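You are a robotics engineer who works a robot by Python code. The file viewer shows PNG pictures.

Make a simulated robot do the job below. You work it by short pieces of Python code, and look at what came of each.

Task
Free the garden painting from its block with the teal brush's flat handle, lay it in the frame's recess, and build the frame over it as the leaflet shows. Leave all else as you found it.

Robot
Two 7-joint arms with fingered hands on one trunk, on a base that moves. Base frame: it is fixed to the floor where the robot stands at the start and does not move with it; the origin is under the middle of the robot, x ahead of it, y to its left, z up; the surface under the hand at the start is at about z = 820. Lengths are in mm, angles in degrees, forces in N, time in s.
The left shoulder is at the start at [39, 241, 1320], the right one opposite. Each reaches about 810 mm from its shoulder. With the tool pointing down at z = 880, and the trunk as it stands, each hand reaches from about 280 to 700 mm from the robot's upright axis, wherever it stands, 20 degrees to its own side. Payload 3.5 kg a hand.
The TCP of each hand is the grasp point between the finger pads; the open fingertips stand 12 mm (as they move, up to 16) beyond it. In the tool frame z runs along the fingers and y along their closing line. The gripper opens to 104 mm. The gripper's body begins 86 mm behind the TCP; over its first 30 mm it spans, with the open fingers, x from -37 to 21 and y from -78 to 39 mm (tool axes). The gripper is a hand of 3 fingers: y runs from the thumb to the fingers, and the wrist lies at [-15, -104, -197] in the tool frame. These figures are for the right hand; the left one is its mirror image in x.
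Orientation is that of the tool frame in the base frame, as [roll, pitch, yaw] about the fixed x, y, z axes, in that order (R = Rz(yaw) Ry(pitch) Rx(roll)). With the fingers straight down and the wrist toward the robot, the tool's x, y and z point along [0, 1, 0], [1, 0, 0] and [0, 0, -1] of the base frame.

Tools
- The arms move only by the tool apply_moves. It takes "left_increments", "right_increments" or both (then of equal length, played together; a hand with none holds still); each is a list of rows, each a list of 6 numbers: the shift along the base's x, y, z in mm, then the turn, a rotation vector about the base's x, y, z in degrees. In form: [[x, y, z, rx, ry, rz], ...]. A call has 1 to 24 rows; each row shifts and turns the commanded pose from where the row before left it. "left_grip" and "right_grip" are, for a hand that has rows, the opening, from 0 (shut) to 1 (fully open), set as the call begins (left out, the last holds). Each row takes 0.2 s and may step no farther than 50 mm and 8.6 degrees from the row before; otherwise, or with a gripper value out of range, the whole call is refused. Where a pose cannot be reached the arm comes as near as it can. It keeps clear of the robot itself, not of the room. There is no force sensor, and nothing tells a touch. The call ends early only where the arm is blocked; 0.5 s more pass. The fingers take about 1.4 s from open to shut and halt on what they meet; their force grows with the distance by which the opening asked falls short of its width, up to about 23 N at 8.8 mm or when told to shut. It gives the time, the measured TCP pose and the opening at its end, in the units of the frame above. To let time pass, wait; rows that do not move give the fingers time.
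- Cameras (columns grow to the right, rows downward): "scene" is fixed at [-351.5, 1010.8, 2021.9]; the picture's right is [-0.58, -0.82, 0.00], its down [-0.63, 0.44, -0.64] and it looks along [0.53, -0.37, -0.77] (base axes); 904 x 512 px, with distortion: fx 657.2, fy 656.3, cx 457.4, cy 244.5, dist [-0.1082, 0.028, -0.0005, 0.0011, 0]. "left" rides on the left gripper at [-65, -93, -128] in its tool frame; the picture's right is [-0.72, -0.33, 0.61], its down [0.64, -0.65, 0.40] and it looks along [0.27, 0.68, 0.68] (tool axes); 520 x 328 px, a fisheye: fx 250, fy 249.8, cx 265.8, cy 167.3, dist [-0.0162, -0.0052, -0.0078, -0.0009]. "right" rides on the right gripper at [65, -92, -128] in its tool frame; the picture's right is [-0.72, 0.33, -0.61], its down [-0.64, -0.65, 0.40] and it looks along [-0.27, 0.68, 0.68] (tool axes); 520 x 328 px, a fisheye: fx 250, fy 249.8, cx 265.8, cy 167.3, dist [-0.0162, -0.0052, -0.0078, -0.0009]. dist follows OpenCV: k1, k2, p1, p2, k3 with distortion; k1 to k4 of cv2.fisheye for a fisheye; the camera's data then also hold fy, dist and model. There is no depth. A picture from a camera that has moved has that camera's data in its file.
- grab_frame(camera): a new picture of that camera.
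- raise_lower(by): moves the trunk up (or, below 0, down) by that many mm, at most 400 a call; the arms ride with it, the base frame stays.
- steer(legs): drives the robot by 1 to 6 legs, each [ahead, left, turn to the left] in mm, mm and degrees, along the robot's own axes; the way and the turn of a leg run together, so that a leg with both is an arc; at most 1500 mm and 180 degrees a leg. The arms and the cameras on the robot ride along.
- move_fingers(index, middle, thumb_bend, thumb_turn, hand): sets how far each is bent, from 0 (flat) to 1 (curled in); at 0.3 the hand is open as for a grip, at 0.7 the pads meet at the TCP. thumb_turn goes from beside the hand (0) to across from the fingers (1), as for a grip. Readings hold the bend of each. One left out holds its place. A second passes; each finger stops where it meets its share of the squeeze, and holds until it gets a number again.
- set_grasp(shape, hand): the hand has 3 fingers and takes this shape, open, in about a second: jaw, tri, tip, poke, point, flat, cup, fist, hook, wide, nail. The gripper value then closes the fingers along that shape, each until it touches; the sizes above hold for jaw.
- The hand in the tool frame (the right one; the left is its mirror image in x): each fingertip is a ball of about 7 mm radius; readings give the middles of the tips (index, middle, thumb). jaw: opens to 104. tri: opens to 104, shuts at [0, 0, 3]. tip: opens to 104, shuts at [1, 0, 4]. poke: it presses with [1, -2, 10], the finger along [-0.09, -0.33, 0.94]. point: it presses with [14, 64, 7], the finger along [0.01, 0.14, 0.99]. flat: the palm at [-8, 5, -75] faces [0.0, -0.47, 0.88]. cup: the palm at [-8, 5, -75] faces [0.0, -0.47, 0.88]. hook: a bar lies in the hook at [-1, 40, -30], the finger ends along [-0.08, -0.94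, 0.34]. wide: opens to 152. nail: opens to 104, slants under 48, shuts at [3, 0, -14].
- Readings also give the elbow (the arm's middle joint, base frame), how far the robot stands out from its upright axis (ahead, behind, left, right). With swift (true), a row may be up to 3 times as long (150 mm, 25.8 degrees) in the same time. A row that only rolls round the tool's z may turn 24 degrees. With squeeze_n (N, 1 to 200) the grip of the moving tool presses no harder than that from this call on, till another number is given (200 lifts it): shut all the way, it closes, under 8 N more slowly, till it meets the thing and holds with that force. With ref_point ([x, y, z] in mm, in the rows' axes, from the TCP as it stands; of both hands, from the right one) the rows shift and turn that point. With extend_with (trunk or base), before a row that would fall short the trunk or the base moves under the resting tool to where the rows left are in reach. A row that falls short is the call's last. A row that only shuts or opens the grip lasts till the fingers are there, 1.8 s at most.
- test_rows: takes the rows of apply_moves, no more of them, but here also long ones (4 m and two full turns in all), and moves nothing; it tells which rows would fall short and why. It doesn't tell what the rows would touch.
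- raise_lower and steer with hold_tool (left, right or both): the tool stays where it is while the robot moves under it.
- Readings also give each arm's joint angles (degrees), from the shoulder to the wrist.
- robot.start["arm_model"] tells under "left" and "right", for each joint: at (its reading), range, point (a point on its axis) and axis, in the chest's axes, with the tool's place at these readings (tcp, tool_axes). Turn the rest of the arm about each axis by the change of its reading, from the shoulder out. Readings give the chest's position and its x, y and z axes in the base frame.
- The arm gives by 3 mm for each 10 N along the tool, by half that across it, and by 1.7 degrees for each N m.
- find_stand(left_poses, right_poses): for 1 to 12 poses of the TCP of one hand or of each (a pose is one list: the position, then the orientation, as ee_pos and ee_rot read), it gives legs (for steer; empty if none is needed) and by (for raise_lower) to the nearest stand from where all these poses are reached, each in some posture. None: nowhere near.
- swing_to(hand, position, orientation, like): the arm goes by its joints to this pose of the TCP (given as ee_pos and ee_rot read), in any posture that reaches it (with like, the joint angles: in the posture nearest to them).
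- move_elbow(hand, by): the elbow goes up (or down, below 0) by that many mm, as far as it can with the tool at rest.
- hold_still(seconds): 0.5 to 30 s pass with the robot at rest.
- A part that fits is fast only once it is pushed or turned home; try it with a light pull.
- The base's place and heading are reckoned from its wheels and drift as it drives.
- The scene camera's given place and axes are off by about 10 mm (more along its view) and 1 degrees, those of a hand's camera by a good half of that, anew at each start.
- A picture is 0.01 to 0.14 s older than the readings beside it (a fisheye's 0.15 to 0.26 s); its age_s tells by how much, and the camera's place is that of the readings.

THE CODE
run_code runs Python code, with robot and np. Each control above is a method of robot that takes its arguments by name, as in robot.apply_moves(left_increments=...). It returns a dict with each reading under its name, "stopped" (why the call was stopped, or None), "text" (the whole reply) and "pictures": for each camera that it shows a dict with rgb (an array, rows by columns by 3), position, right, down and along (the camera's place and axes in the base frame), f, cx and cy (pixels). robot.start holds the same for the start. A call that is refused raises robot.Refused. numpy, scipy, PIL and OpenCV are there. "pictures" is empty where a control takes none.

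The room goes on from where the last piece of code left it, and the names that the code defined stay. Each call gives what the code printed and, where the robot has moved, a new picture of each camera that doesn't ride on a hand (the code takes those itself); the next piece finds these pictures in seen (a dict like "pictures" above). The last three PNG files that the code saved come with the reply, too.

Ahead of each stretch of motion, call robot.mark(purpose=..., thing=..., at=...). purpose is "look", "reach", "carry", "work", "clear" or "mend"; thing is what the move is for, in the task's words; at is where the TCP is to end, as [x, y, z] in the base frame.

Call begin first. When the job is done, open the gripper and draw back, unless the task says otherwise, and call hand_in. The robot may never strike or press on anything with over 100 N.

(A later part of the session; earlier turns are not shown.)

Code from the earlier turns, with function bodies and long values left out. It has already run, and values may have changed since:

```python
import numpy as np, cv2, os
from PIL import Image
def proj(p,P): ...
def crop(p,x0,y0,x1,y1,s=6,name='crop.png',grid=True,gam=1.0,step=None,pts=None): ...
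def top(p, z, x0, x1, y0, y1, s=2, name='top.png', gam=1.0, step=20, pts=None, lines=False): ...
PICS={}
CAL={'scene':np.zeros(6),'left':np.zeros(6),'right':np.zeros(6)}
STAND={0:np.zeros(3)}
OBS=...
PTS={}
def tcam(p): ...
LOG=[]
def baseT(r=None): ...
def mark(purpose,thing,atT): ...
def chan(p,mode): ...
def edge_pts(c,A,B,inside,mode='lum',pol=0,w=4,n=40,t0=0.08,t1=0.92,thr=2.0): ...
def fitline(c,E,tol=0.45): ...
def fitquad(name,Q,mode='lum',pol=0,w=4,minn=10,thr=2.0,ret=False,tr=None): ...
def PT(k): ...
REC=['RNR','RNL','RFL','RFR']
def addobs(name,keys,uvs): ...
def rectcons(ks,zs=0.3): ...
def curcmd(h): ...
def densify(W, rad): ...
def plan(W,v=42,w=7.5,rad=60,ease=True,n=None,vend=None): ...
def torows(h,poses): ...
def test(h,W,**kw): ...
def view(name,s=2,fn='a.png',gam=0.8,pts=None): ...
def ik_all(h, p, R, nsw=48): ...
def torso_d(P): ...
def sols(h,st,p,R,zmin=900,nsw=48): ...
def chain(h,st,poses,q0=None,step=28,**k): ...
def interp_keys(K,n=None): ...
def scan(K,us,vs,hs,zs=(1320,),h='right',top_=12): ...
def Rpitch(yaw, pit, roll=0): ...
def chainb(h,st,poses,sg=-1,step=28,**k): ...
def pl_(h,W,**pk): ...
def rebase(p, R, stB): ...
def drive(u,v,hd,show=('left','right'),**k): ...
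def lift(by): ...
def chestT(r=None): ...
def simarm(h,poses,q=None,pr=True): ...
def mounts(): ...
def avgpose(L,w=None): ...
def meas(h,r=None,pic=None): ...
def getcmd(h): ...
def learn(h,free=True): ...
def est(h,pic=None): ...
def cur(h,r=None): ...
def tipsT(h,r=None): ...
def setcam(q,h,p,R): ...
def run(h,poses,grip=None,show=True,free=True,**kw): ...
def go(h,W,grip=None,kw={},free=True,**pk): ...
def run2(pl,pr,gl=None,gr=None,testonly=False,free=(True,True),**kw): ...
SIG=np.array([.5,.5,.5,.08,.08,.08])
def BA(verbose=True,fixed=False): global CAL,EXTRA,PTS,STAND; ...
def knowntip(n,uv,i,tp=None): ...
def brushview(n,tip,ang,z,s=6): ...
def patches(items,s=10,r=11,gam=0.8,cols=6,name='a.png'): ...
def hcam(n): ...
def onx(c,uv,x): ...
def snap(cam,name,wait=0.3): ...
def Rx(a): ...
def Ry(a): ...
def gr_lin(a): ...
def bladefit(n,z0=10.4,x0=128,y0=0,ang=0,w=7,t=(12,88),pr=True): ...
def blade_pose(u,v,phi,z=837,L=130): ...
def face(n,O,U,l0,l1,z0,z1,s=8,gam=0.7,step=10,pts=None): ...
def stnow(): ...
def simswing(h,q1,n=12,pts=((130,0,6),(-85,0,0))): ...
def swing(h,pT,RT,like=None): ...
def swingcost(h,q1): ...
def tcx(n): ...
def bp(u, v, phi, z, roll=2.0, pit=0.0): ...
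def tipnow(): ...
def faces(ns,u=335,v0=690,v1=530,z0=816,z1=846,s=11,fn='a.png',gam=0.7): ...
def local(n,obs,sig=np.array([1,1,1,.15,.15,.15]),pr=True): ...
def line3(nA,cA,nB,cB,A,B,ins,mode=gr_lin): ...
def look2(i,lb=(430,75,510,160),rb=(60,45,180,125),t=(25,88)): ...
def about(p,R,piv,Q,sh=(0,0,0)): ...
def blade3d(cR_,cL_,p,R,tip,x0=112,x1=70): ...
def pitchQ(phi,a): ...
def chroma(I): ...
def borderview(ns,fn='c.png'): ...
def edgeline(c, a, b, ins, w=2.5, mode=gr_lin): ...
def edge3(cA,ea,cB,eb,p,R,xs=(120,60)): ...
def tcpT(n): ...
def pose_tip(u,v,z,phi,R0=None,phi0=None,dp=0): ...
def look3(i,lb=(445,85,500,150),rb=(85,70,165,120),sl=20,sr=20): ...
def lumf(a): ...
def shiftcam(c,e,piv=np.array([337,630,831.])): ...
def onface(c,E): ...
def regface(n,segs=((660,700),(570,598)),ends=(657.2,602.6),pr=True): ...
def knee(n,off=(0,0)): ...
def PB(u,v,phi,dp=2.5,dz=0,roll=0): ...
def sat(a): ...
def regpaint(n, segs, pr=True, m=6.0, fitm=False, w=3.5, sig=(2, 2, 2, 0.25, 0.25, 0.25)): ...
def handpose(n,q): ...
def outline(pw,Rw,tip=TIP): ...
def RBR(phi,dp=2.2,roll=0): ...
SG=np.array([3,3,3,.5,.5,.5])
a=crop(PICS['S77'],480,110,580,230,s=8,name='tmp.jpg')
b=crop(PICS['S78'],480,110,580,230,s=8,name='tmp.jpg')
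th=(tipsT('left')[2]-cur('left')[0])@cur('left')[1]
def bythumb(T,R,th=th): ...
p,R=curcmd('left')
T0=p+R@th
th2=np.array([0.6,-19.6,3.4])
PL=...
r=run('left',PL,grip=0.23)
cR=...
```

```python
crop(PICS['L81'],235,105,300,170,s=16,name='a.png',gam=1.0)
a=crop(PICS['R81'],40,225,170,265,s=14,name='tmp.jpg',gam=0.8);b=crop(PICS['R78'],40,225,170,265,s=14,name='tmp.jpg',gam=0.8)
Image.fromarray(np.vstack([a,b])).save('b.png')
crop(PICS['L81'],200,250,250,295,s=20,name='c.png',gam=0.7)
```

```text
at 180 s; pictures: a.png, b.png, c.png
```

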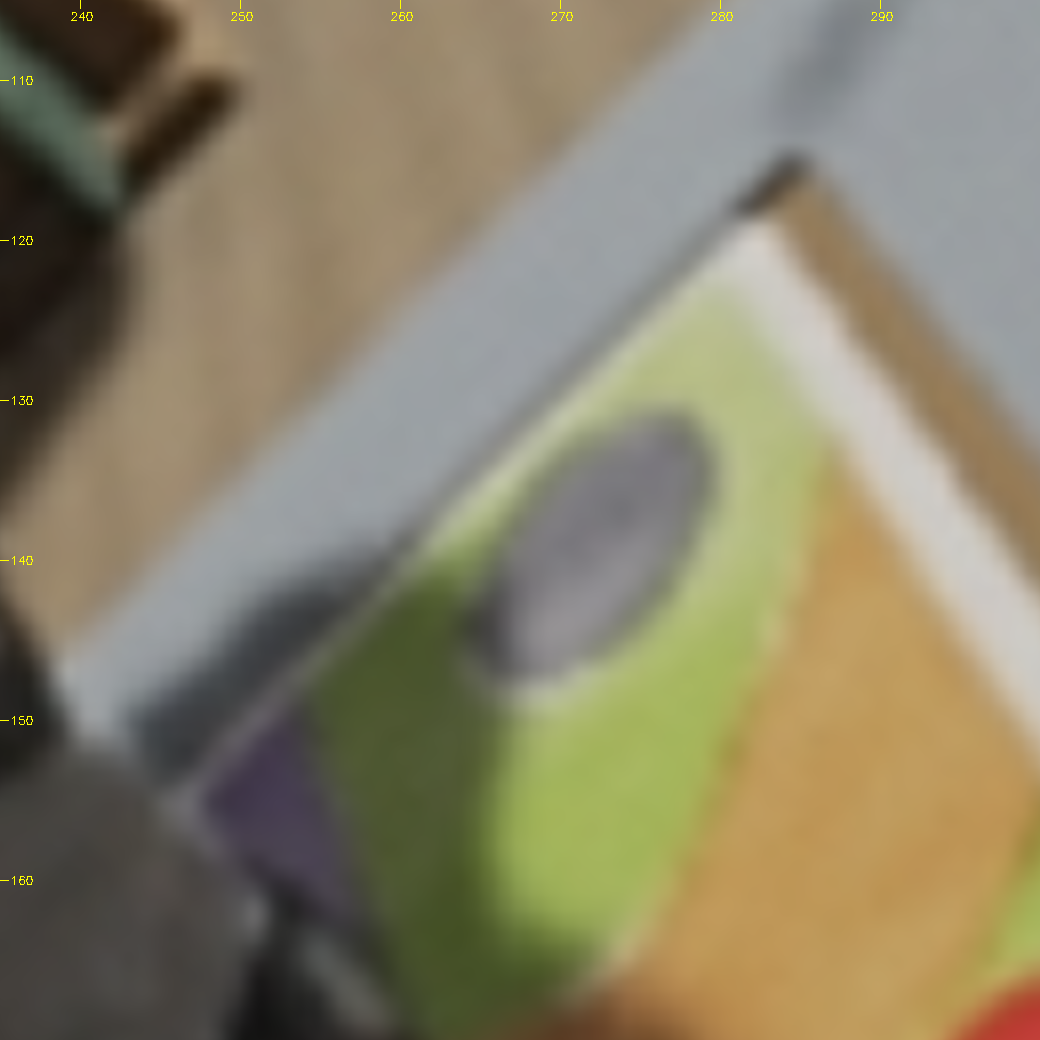

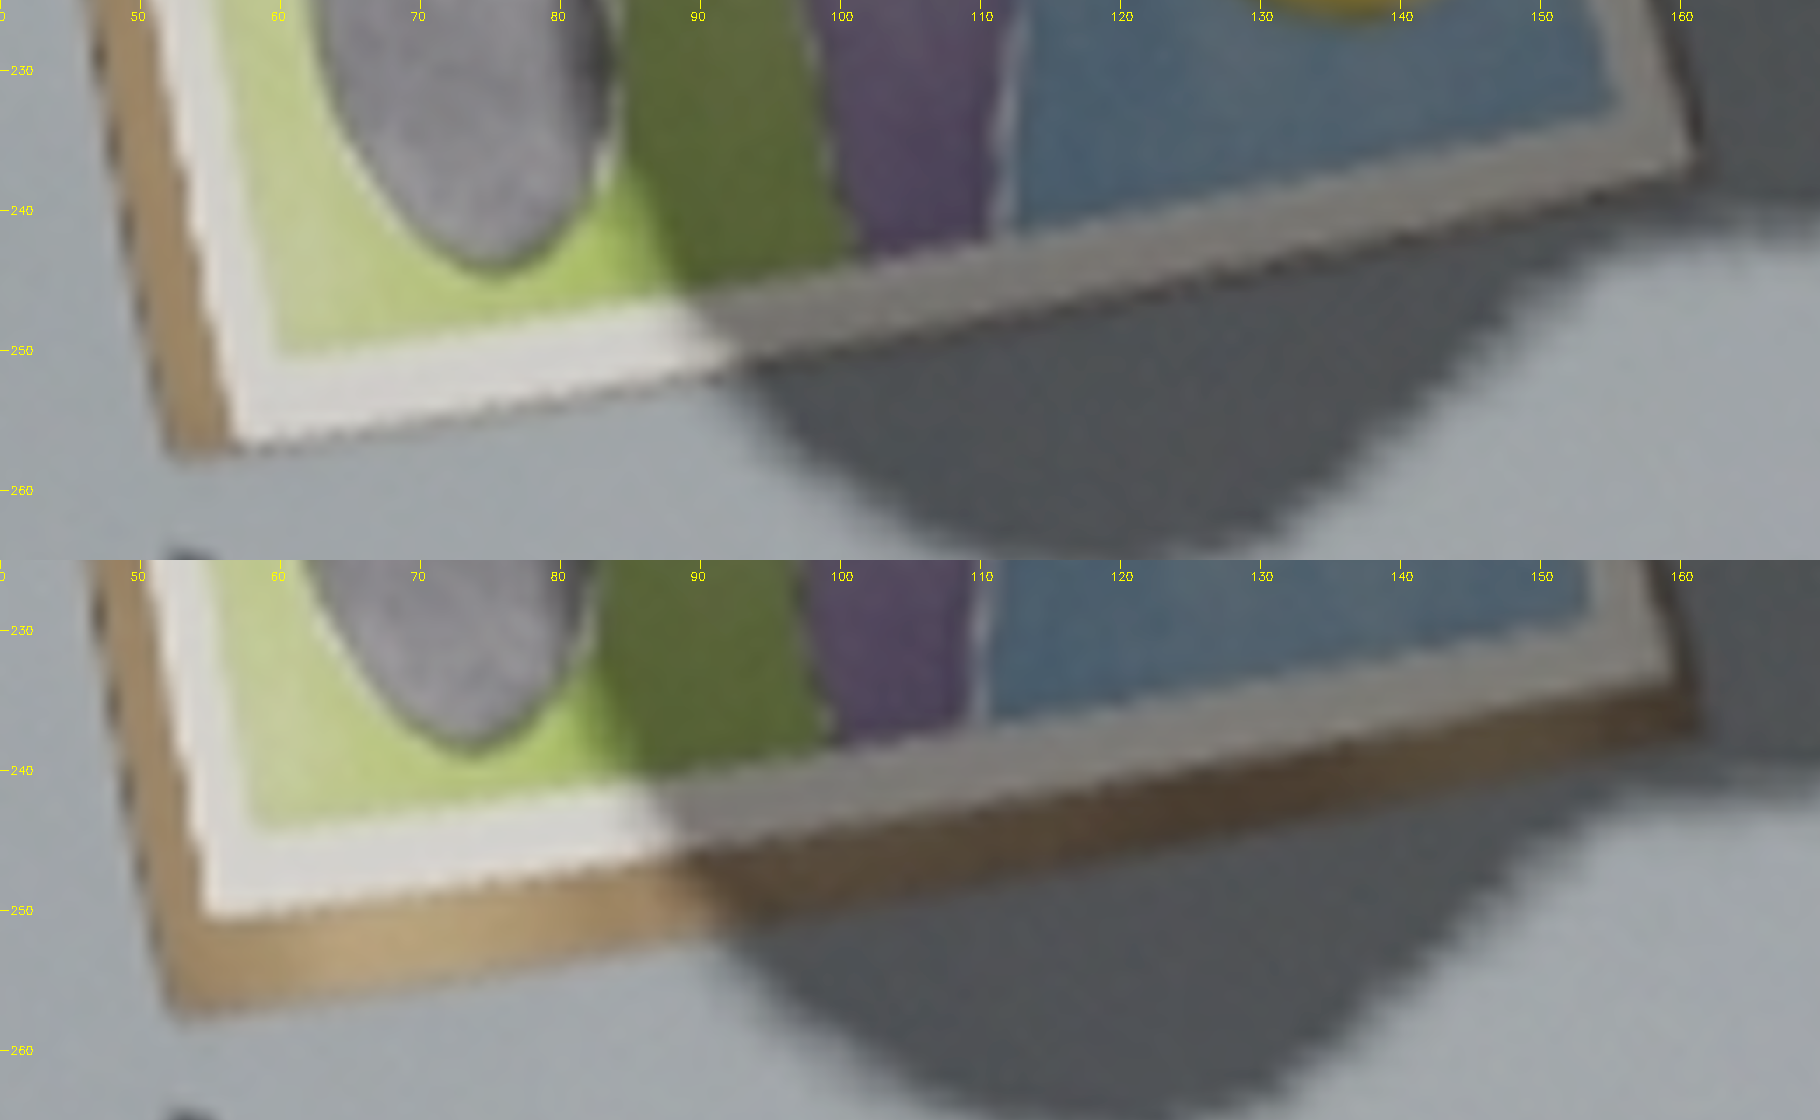

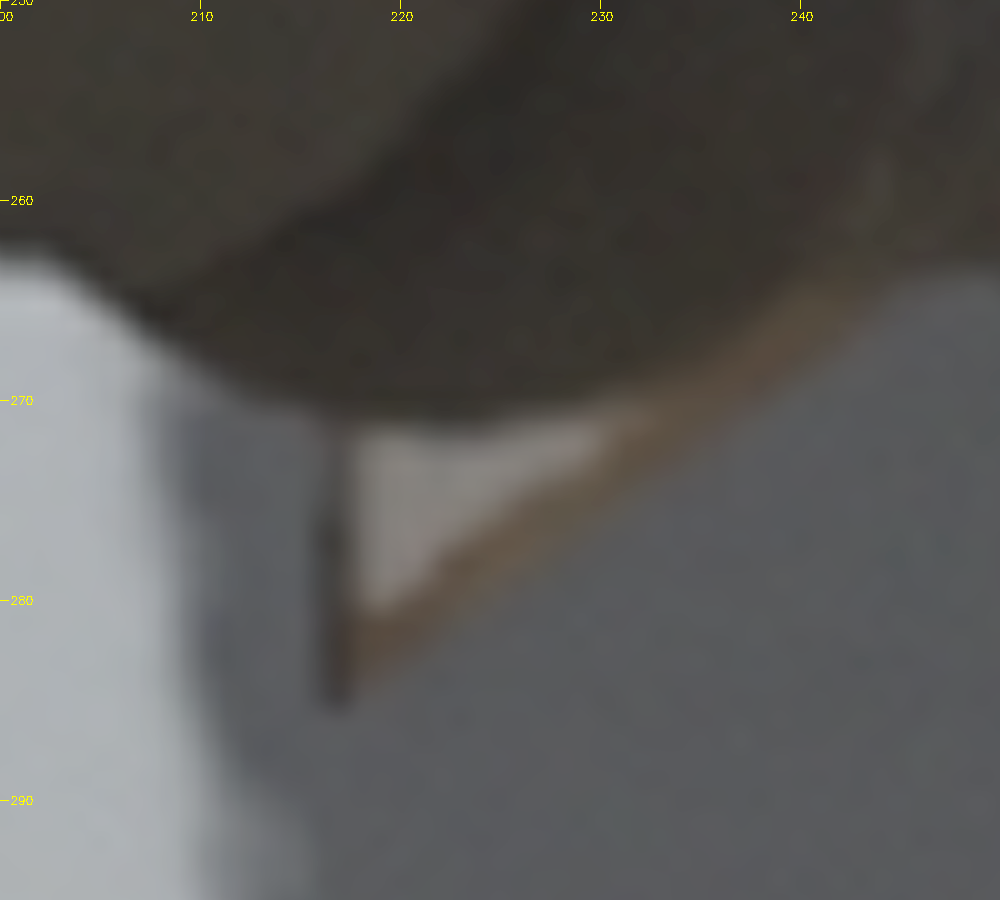

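```python
print({k:list(v.keys()) for k,v in OBS.items()})
crop(PICS['R73'],115,0,300,95,s=10,name='a.png',gam=0.7)
crop(PICS['S73'],275,235,470,395,s=9,name='b.png',gam=0.7)
crop(PICS['S73'],195,232,315,332,s=14,name='c.png',gam=0.8)
```

```text
{'lfBL': ['S0', 'L0', 'R0', 'R1', 'R6', 'R7', 'L28'], 'lfBR': ['S0', 'L0', 'R0', 'L6', 'R6'], 'lfTR': ['S0', 'R0', 'L6', 'L28'], 'RFR': ['L0', 'R0', 'S1', 'L1', 'R1', 'R2', 'R6', 'L6', 'R7'], 'RNR': ['L0', 'R0', 'S1', 'L1', 'R1', 'R6', 'R7'], 'RNL': ['L0', 'S1', 'L1', 'R1', 'R6', 'R7', 'R28'], 'RFL': ['L0', 'S1', 'L1', 'R1', 'R6', 'L6', 'R7', 'L7'], 'OFR': ['L0', 'R0', 'R2', 'R6'], 'ONR': ['L0', 'R0', 'S1', 'R29'], 'pFRb': ['S0', 'L0', 'R0', 'R2', 'L6', 'R6'], 'pFRt': ['S0', 'L0', 'R0', 'R2', 'L6', 'R6'], 'pFLb': ['S0', 'L0', 'R6'], 'pFLt': ['S0', 'L0', 'L6', 'R6'], 'pNLb': ['S0', 'L0', 'S1'], 'tabFR': ['S0', 'R0'], 'aNR': ['L1', 'R1', 'S1', 'L28', 'R28', 'R29', 'R30'], 'aNL': ['L1', 'R1', 'S1', 'L28', 'R28', 'R29', 'L30', 'L31'], 'aFL': ['L1', 'R1', 'S1', 'L28', 'R29', 'L30', 'L31'], 'aFR': ['L1', 'R1', 'S1', 'L28', 'R29'], 'pNRb': ['S1', 'L0'], 'btip': ['S0', 'R0', 'L0', 'R2', 'R3', 'R4'], 'ferr': ['R0', 'R2'], 'lfTL': ['L6', 'S0', 'R6', 'R7', 'L7', 'L28', 'L30'], 'OFL': ['R6', 'S1', 'L1'], 'ONL': ['S1', 'L1', 'R1', 'R28', 'R29'], 'r_nl': ['R2', 'R3', 'R4', 'R9'], 'r_fl': ['R2', 'R3', 'R4', 'R9'], 'r_nr': ['R2', 'R3', 'R4', 'R9'], 'r_fr': ['R2', 'R3', 'R4', 'R9'], 'r_nrb': ['R3', 'R4', 'R9'], 'r_frb': ['R3', 'R4', 'R9'], 'gpTL': ['L30', 'R30', 'L28', 'R31', 'L31'], 'gpBL': ['L30', 'R30', 'L28', 'R31', 'L31'], 'gpTR': ['L30', 'R30', 'L28', 'R31'], 'gpBR': ['L30', 'L28', 'R31'], 'h1L': ['R52', 'R58', 'R59', 'R62', 'R63'], 'h2L': ['R58', 'R62', 'R63'], 'h3L': ['R58', 'R62', 'R63'], 'h1R': ['R52', 'R53', 'R56', 'R57', 'R60'], 'h2R':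 ['R52', 'R53', 'R56', 'R57', 'R60'], 'h3R': ['R56', 'R57', 'R60', 'R63'], 'bFL': ['R52', 'L53', 'R62', 'R63', 'L63'], 'bNL': ['L53', 'L63', 'R42', 'L42', 'R41'], 'h4R': ['R63', 'R57', 'R60']}
at 180 s; pictures: a.png, b.png, c.png
```

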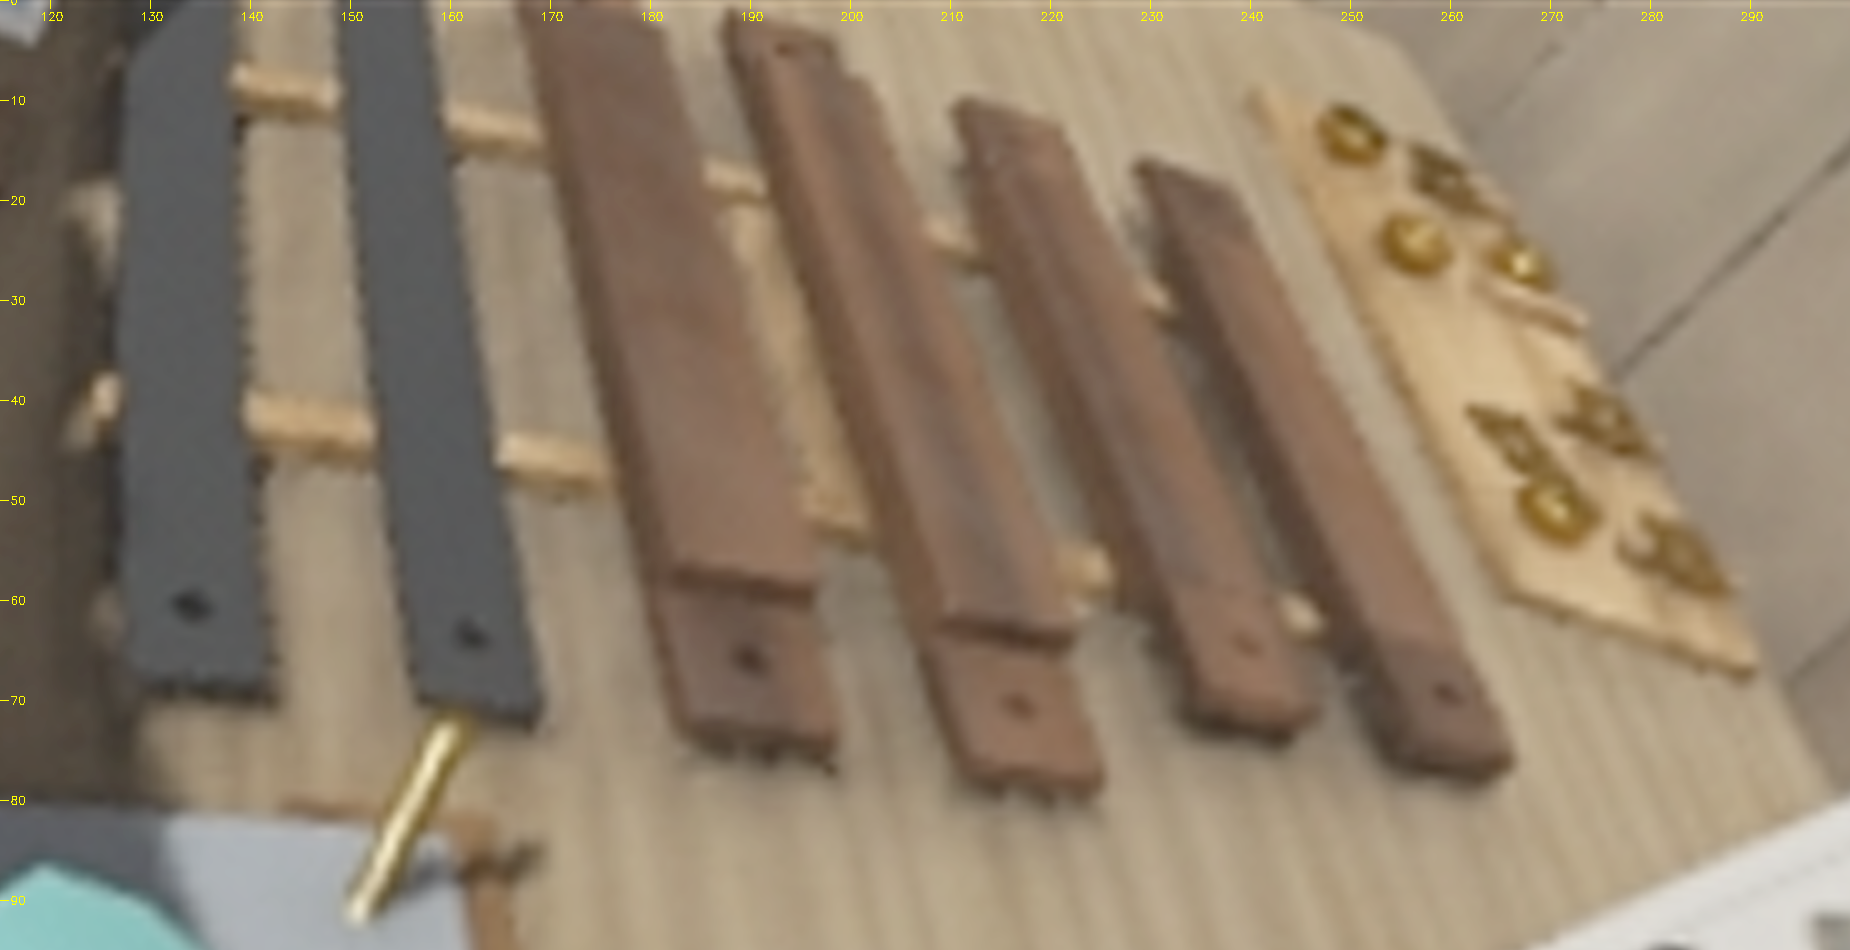

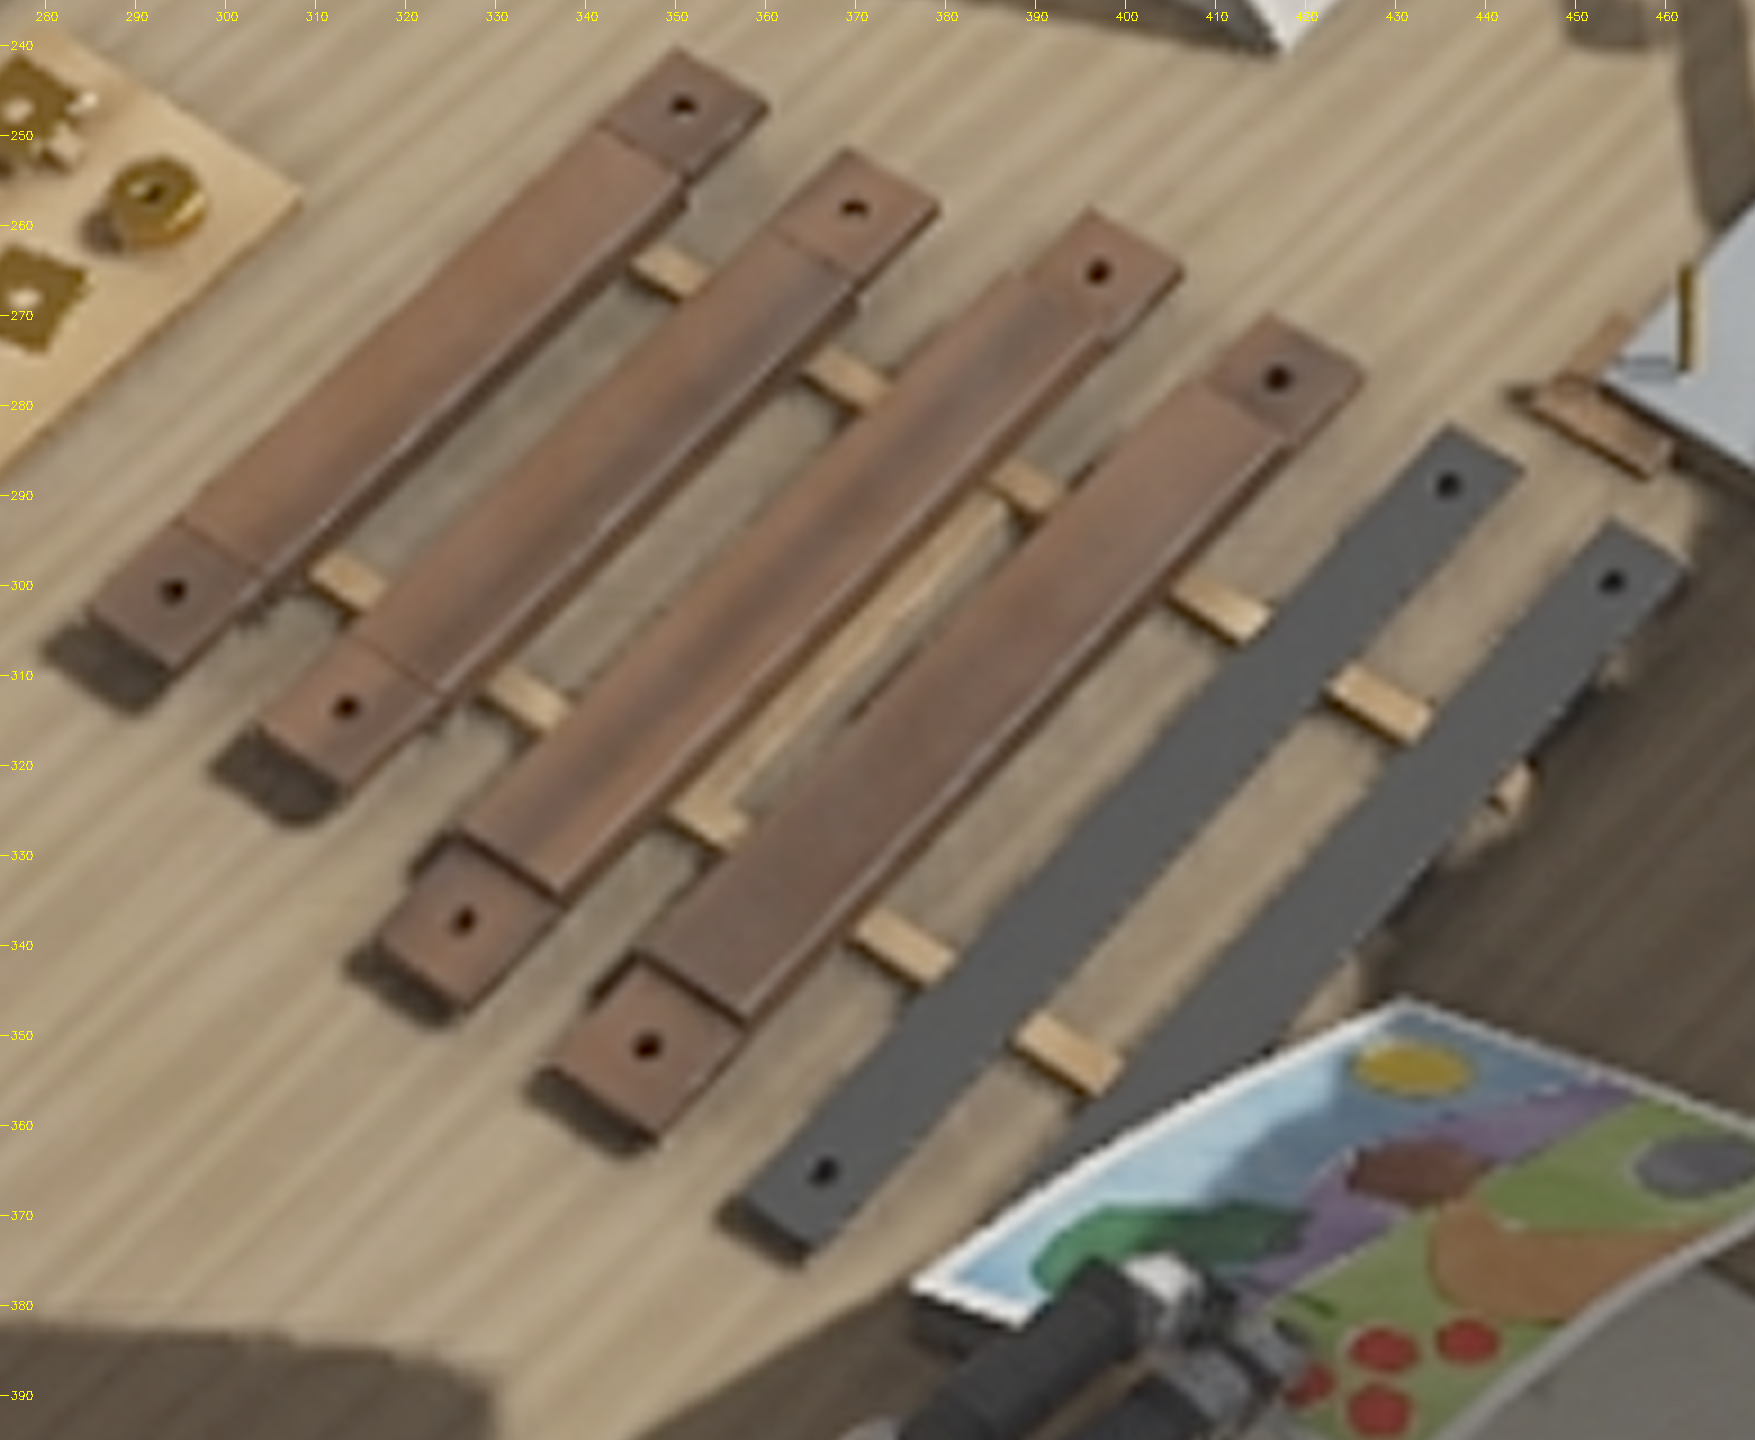

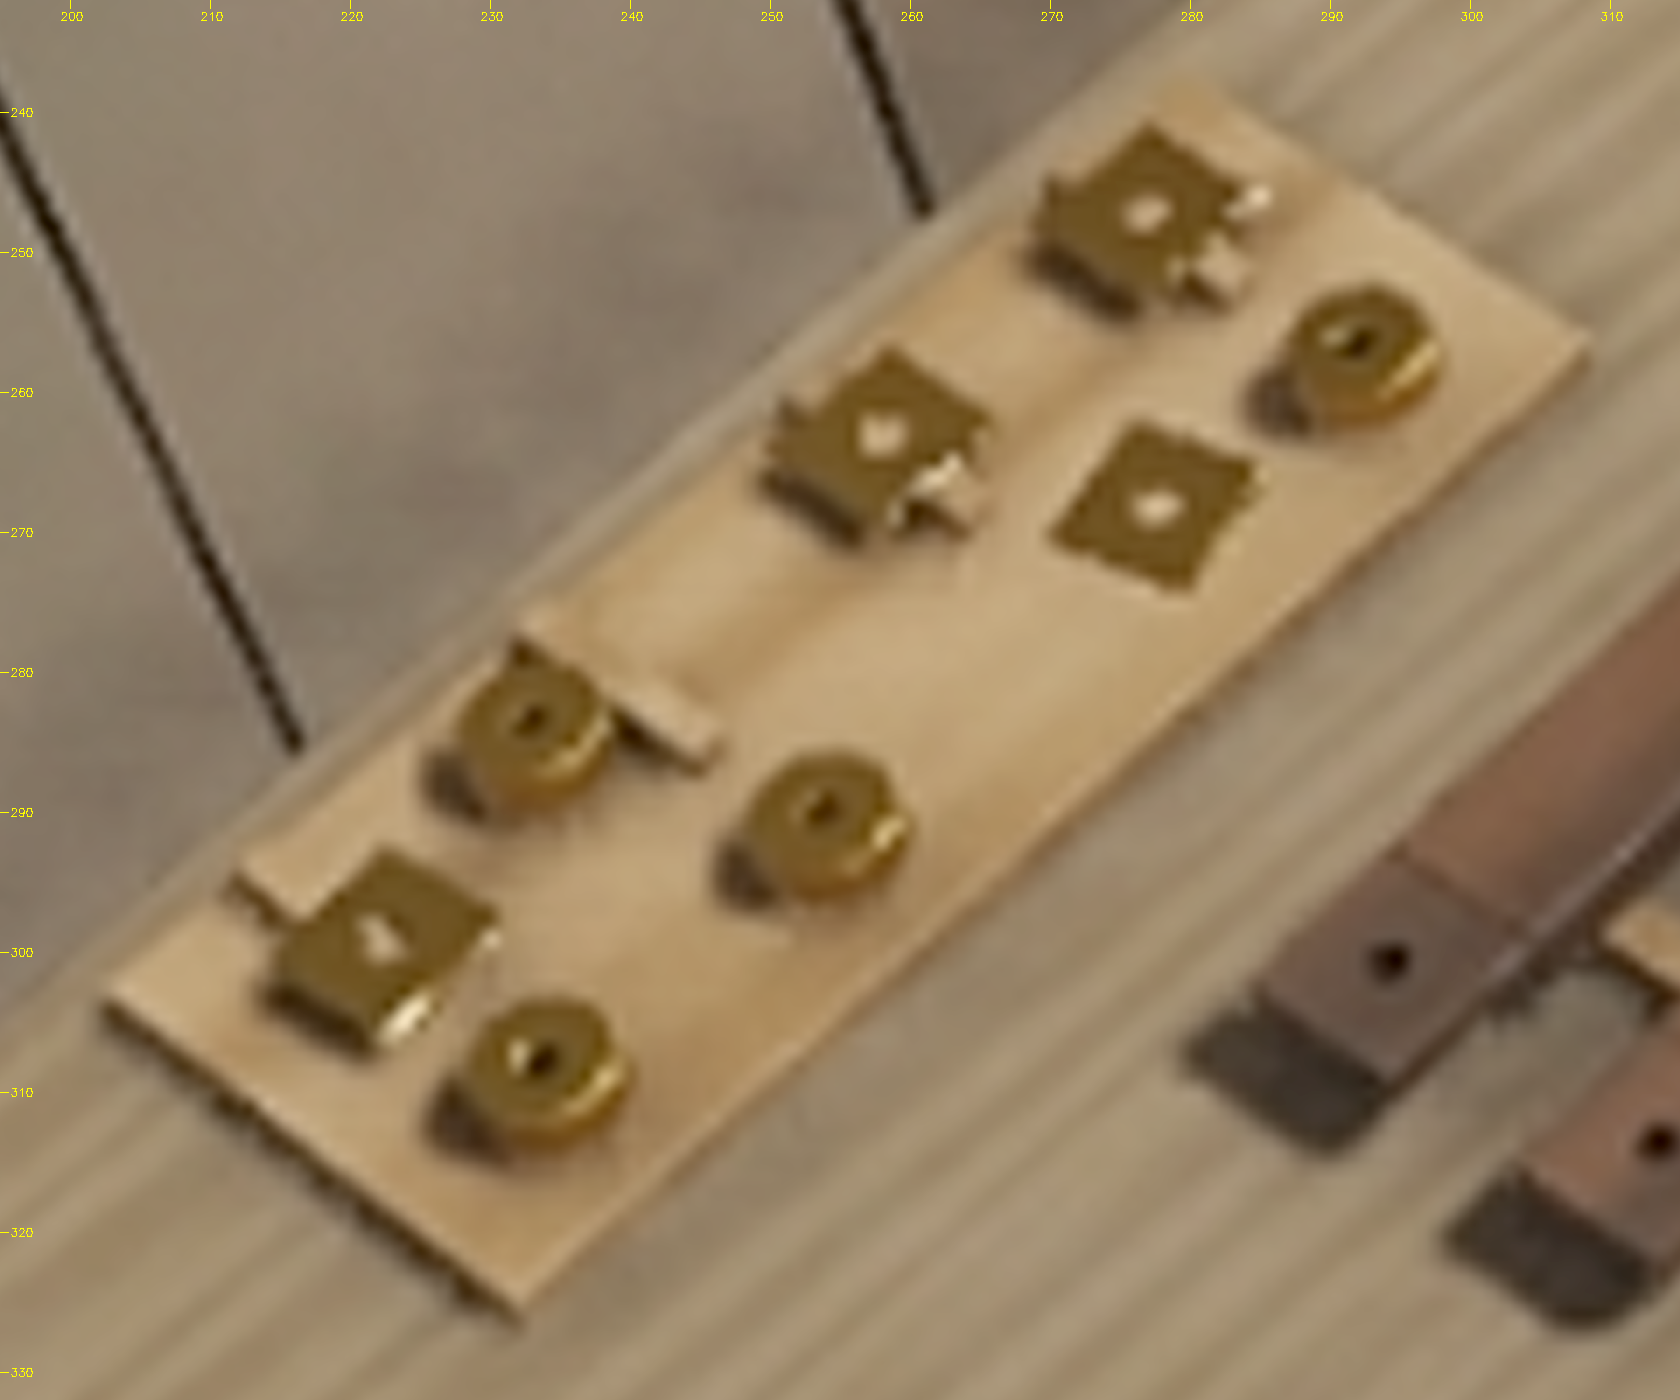

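```python
def blob(name,uv,r=3,sg=-1):
    I=PICS[name]['rgb'].astype(float).mean(2); x,y=int(round(uv[0])),int(round(uv[1])); P=I[y-r:y+r+1,x-r:x+r+1]*sg
    bg=np.median(np.r_[P[0],P[-1],P[:,0],P[:,-1]]); w=np.clip(P-bg-0.25*(P.max()-bg),0,None); yy,xx=np.mgrid[-r:r+1,-r:r+1]
    return (x+(w*xx).sum()/w.sum(),y+(w*yy).sum()/w.sum())
SO=dict(h1R=(454.2,299.5),h2R=(436,288.9),h2L=(366.6,365.2),h3R=(417,277),h3L=(346.9,351.3),h4R=(397,265.1),h4L=(326.6,337.2),h5R=(370,258),h5L=(313.4,313.6),h6R=(350.9,246.6),h6L=(294.3,300.6))
for k,uv in SO.items(): addobs('S73',[k],[blob('S73',uv)])
for k,uv in dict(h1R=(134.2,60.5),h2R=(162.2,63.4),h3R=(190,66),h4R=(216.8,70.5),h4L=(193.5,4.8),h5R=(239.4,64.4),h6R=(259.7,69.2)).items():
    b=blob('R73',uv,2); addobs('R73',[k],[b]); print(k,np.round(np.array(b)-uv,2))
addobs('S76',['h1L'],[blob('S76',proj(tcam('S76'),PT('h1L'))[0])]) if False else None
print(REC)
local('R73',[('RNR',(52,259)),('RFR',(162.3,238.7)),('RNL',(45.3,106.7)),('pFLb',(150.8,91))],SG)
o73=fitquad(tcx('R73'),[PT(k) for k in REC],'rb',1,3,tr=[None,(0.05,0.55),(0.5,0.95),None])
print(o73)
items=[('R73','pNLb',(31,90)),('R73','pNLt',(30.5,69)),('R73','pFLb',(151,90.7)),('R73','pFLt',(159.8,73)),('R73','pFRb',(192,257)),('R73','pFRt',(205.3,254)),('R73','pNRb',(38,290.5)),('R73','pNRt',(30,290.5)),
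('L81','pNLb',(393,178.5)),('L81','pNLt',(362,134)),('L81','pFLb',(196,324)),('L81','pFLt',(157.5,308)),('L81','pNRb',(294.7,94.5)),('L81','pNRt',(275.7,75.7)),('L81','ONL',(429.5,174)),('L81','RNR',(285,115.3)),('L81','RNL',(340,186.5)),('L81','RFL',(216.5,285.5)),
('S73','pNLb',(533.2,316.2)),('S73','pNLt',(534.7,305.8)),('S73','pNRb',(586.5,247.3)),('S73','pNRt',(589.1,236.8)),('S73','pFLb',(462.2,275.7)),('S73','pFLt',(462.3,264.8))]
patches(items,s=14,r=9,cols=6)
```

```text
h1R [-0.09  0.14]
h2R [-0.13  0.27]
h3R [-0.04 -0.07]
h4R [0.05 0.02]
h4L [0.5 0.2]
h5R [0.16 0.14]
h6R [-0.09  0.25]
['RNR', 'RNL', 'RFL', 'RFR']
R73 extra [ 1.43  2.38  3.56 -0.8  -0.17 -0.1 ] res 0.31
 [(40, np.float64(0.16)), (40, np.float64(0.16)), (40, np.float64(0.09)), (40, np.float64(0.08))] [[0.1, 0.2], [0.3, 0.1], [0.7, -0.4], [-0.1, -0.1]]
[array([ 52.44785746, 259.23462267]), array([ 45.42175836, 106.68963405]), array([134.86417404, 105.41333398]), array([161.99619902, 238.63266791])]
at 180 s; pictures: a.png
```

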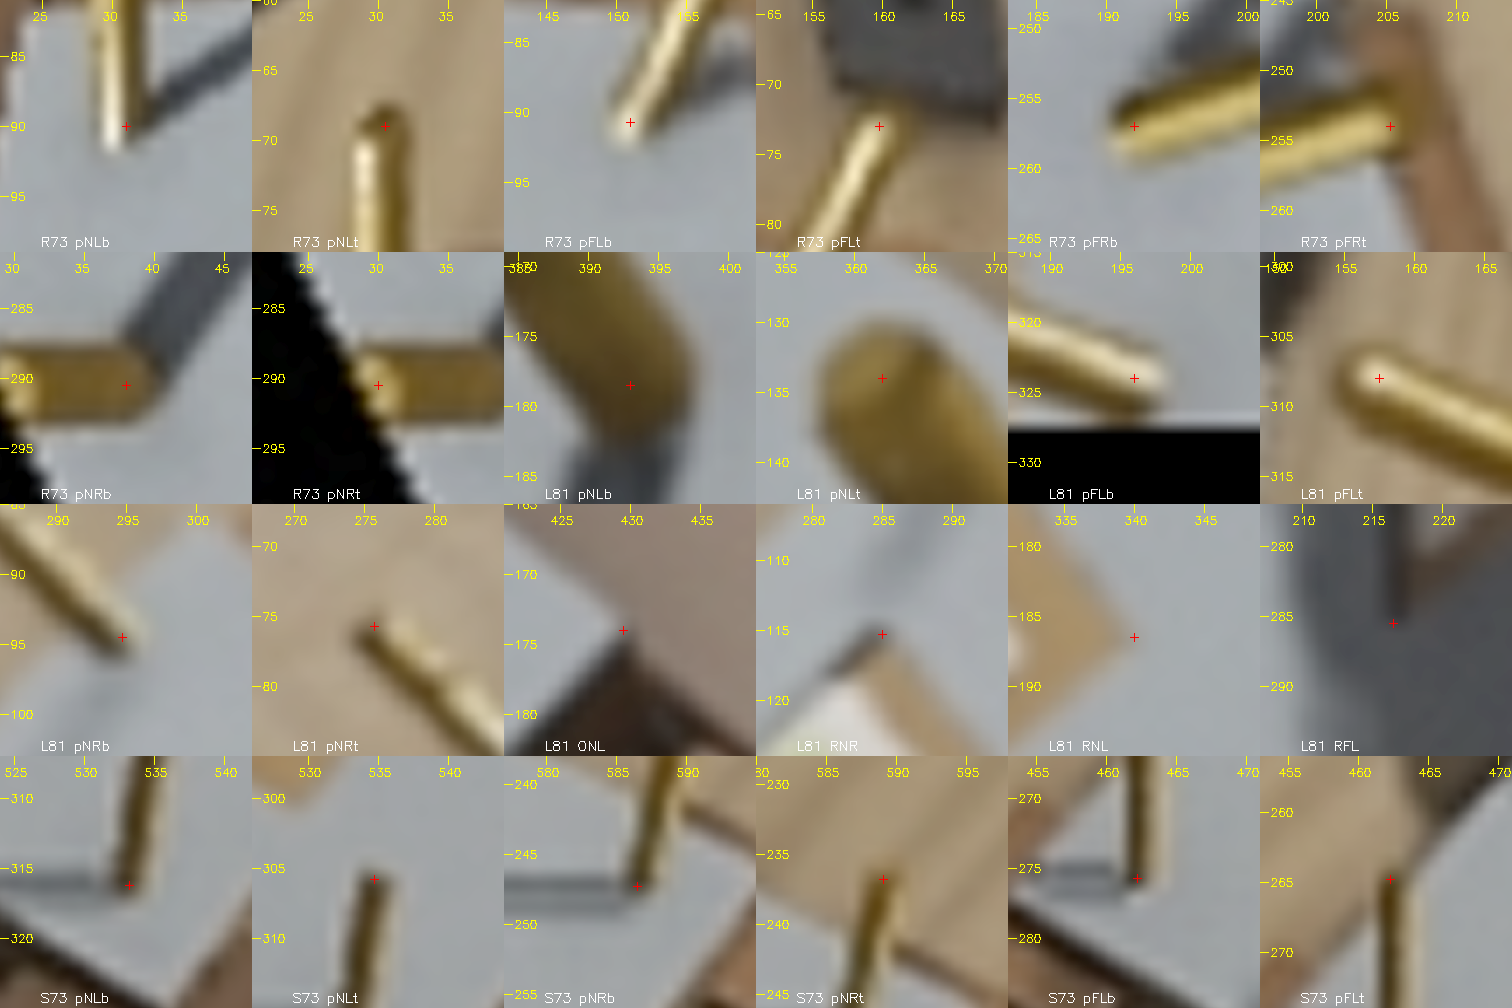

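```python
addobs('R73',REC,o73)
items=[('R73','pNLb',(30.8,90)),('R73','pNLt',(30.4,69)),('R73','pFLb',(151.2,90.7)),('R73','pFLt',(160,73)),('R73','pFRb',(192.2,256.8)),('R73','pFRt',(205.3,253.8)),('R73','pNRb',(38.2,290.4)),
('L81','pNLb',(393,178.5)),('L81','pNLt',(361.8,134)),('L81','pFLb',(195.8,324.5)),('L81','pFLt',(156.5,308.3)),('L81','pNRb',(294.8,94.8)),('L81','pNRt',(275.7,75.7)),('L81','ONL',(429.5,174)),('L81','RNR',(285,115.3)),('L81','RNL',(340,186.5)),('L81','RFL',(216.3,285.7)),
('S73','pNLt',(535,305.6)),('S73','pNRt',(589.3,236.6)),
('L80','RNR',(301.3,131.8)),('L80','RNL',(350,198)),('L80','RFL',(213.7,301.5)),('L80','pNLb',(408,185.6)),('L80','pNLt',(369,131)),('L80','ONL',(448,178)),
('L74','RNR',(411.7,245.2)),('L74','RNL',(435.3,291)),('L74','pNLb',(493.5,261)),('L74','pNLt',(442,192)),('L74','pNRb',(424.7,225.5)),('L74','pNRt',(407,205))]
for n,k,uv in items: addobs(n,[k],[uv])
patches(items[-12:],s=14,r=9,cols=6)
EX0=dict(EXTRA)
for n in ('R73','L74'): EXTRA[n]=np.zeros(6)
print(STAND[4],CAL)
BA()
for n in ('R73','L81','L80','L74','R63','L63'): print(n,EXTRA[n].round(2))
for k in REC+['ONR','ONL','OFL','OFR','pNRb','pNRt','pNLb','pNLt','pFRb','pFRt','pFLb','pFLt']+['h%d%s'%(i,s) for i in range(1,7) for s in 'LR']:
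    if k in PTS: print(k,PT(k).round(1))
print(baseT(),SIG)
```

```text
[10.68248784 13.21454476 -1.17685031] {'scene': array([-4.69100215, -1.54696998,  4.23708522,  0.24487576,  0.50610007,  0.28728339]), 'left': array([ 2.43712859,  0.11186966,  3.90249577,  0.59808649, -0.53519257, -0.50392075]), 'right': array([ 0.06403491,  3.13051461,  4.80781332,  0.52503453,  0.29767067, -0.11228902])}
  big R0 pFRt [0.2 1. ]
  big L74 pNLb [ 0.3 -1.1]
  big R28 RNL [-1.1  1.1]
  known R0 [ 0.2 -1.9]
cost 145.8 817 399
scene [-6.31 -0.7   6.18  0.19  0.44  0.24]
left [ 2.24  0.17  4.19  0.52 -0.55 -0.49]
right [ 0.27  2.56  4.65  0.59  0.32 -0.09]
stand 4 [17.25 12.69 -0.78]
R73 [ 0.   -0.64 -0.14 -0.05  0.   -0.01]
L81 [-0.09 -0.17  0.94 -0.07  0.02  0.02]
L80 [-0.48  0.41 -0.25 -0.    0.04 -0.04]
L74 [ 0.52 -0.15 -0.32  0.05 -0.01  0.04]
R63 [-0.09 -0.1  -0.21  0.    0.02 -0.  ]
L63 [ 0.02 -0.39  0.15 -0.04 -0.01  0.02]
RNR [372.2 129.3 832.9]
RNL [372.5 309.8 833. ]
RFL [502.9 309.5 833.1]
RFR [502.5 129.  833. ]
ONR [327.4  83.9 832.9]
ONL [327.9 354.7 832.2]
OFL [548.3 354.4 833.1]
OFR [546.4  82.8 832.8]
pNRb [343.1 100.4 833.9]
pNRt [342.7 100.6 872.2]
pNLb [344.2 338.7 833.3]
pNLt [343.8 339.5 872.1]
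pFRb [531.6 100.1 833.1]
pFRt [531.4  99.4 871. ]
pFLb [532.  338.2 833.6]
pFLt [532.1 337.9 871.5]
h1L [506.8 640.  833. ]
h1R [509.  401.8 832.5]
h2L [556.9 640.7 832.7]
h2R [558.7 401.6 832.7]
h3L [609.7 641.3 835.6]
h3R [611.6 402.6 835.4]
h4L [668.6 640.6 835. ]
h4R [669.1 402.2 835.6]
h5R [729.4 427.4 842.4]
h6R [787.4 428.  842.5]
[ 45.24033526 493.2994406    0.41876144] [0.5  0.5  0.5  0.08 0.08 0.08]
at 180 s; pictures: a.png
```

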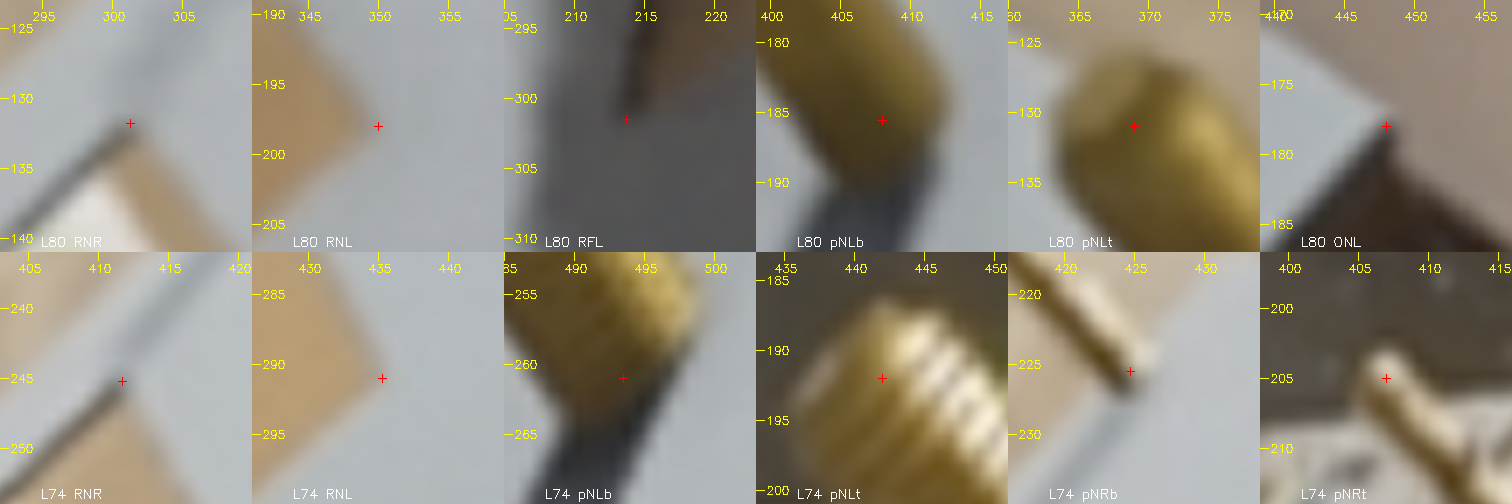

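```python
th=(tipsT('left')[2]-cur('left')[0])@cur('left')[1]; print(th,tipsT('left')[2])
Rn=Rpitch(-92.6,20,1)
A=np.array([437,285,839.3])
PL=[bythumb(x,Rn,th) for x in ([427,316,847],[434,294,846],A+[0,0,4],A+[0,0,1],A,A+[-1.2,1.5,0],A+[-2.5,3.1,0])]
mark('work','centre the garden painting in the recess',PL[-1][0])
r=run('left',PL,free=False)
snap('right','R82');snap('left','L82')
cR=local('R82',[('RNR',(52,257.3)),('pNLb',(31.3,89.3)),('pFRb',(191.5,256.5)),('pFRt',(205.5,253.3)),('OFR',(208,266))],SG)
top(cR,832,350,520,110,330,s=6,name='a.png',gam=0.7,step=10,pts=[PT(k) for k in REC])
crop(PICS['L82'],150,60,450,328,s=5,name='b.png',gam=0.7)
print(tipsT('left'),r['left_bend'])
```

```text
[  0.  -20.1   3.2] [422.26527291 328.0638494  847.14858487]
left t 181.9 [433.9 270.9 850.9] z [-0.001 -0.344 -0.939] y [-0.046 -0.938  0.344] w 24.2 elb [ 338.  667. 1102.] q [60, -7, -96, 56, 113, -25, -63]
   err [0.4 0.6 1.7] [-0.1   0.17  0.09]
R82 extra [ 1.16  0.13  0.8  -0.06  0.32  0.21] res 0.85
[[426.85963892 252.44394688 854.13525811]
 [443.93220808 251.50794576 854.45350994]
 [434.92368261 286.4946671  842.81582121]] [0.61, 0.61, 0.62, 1.0]
at 182 s; pictures: scene, a.png, b.png
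```

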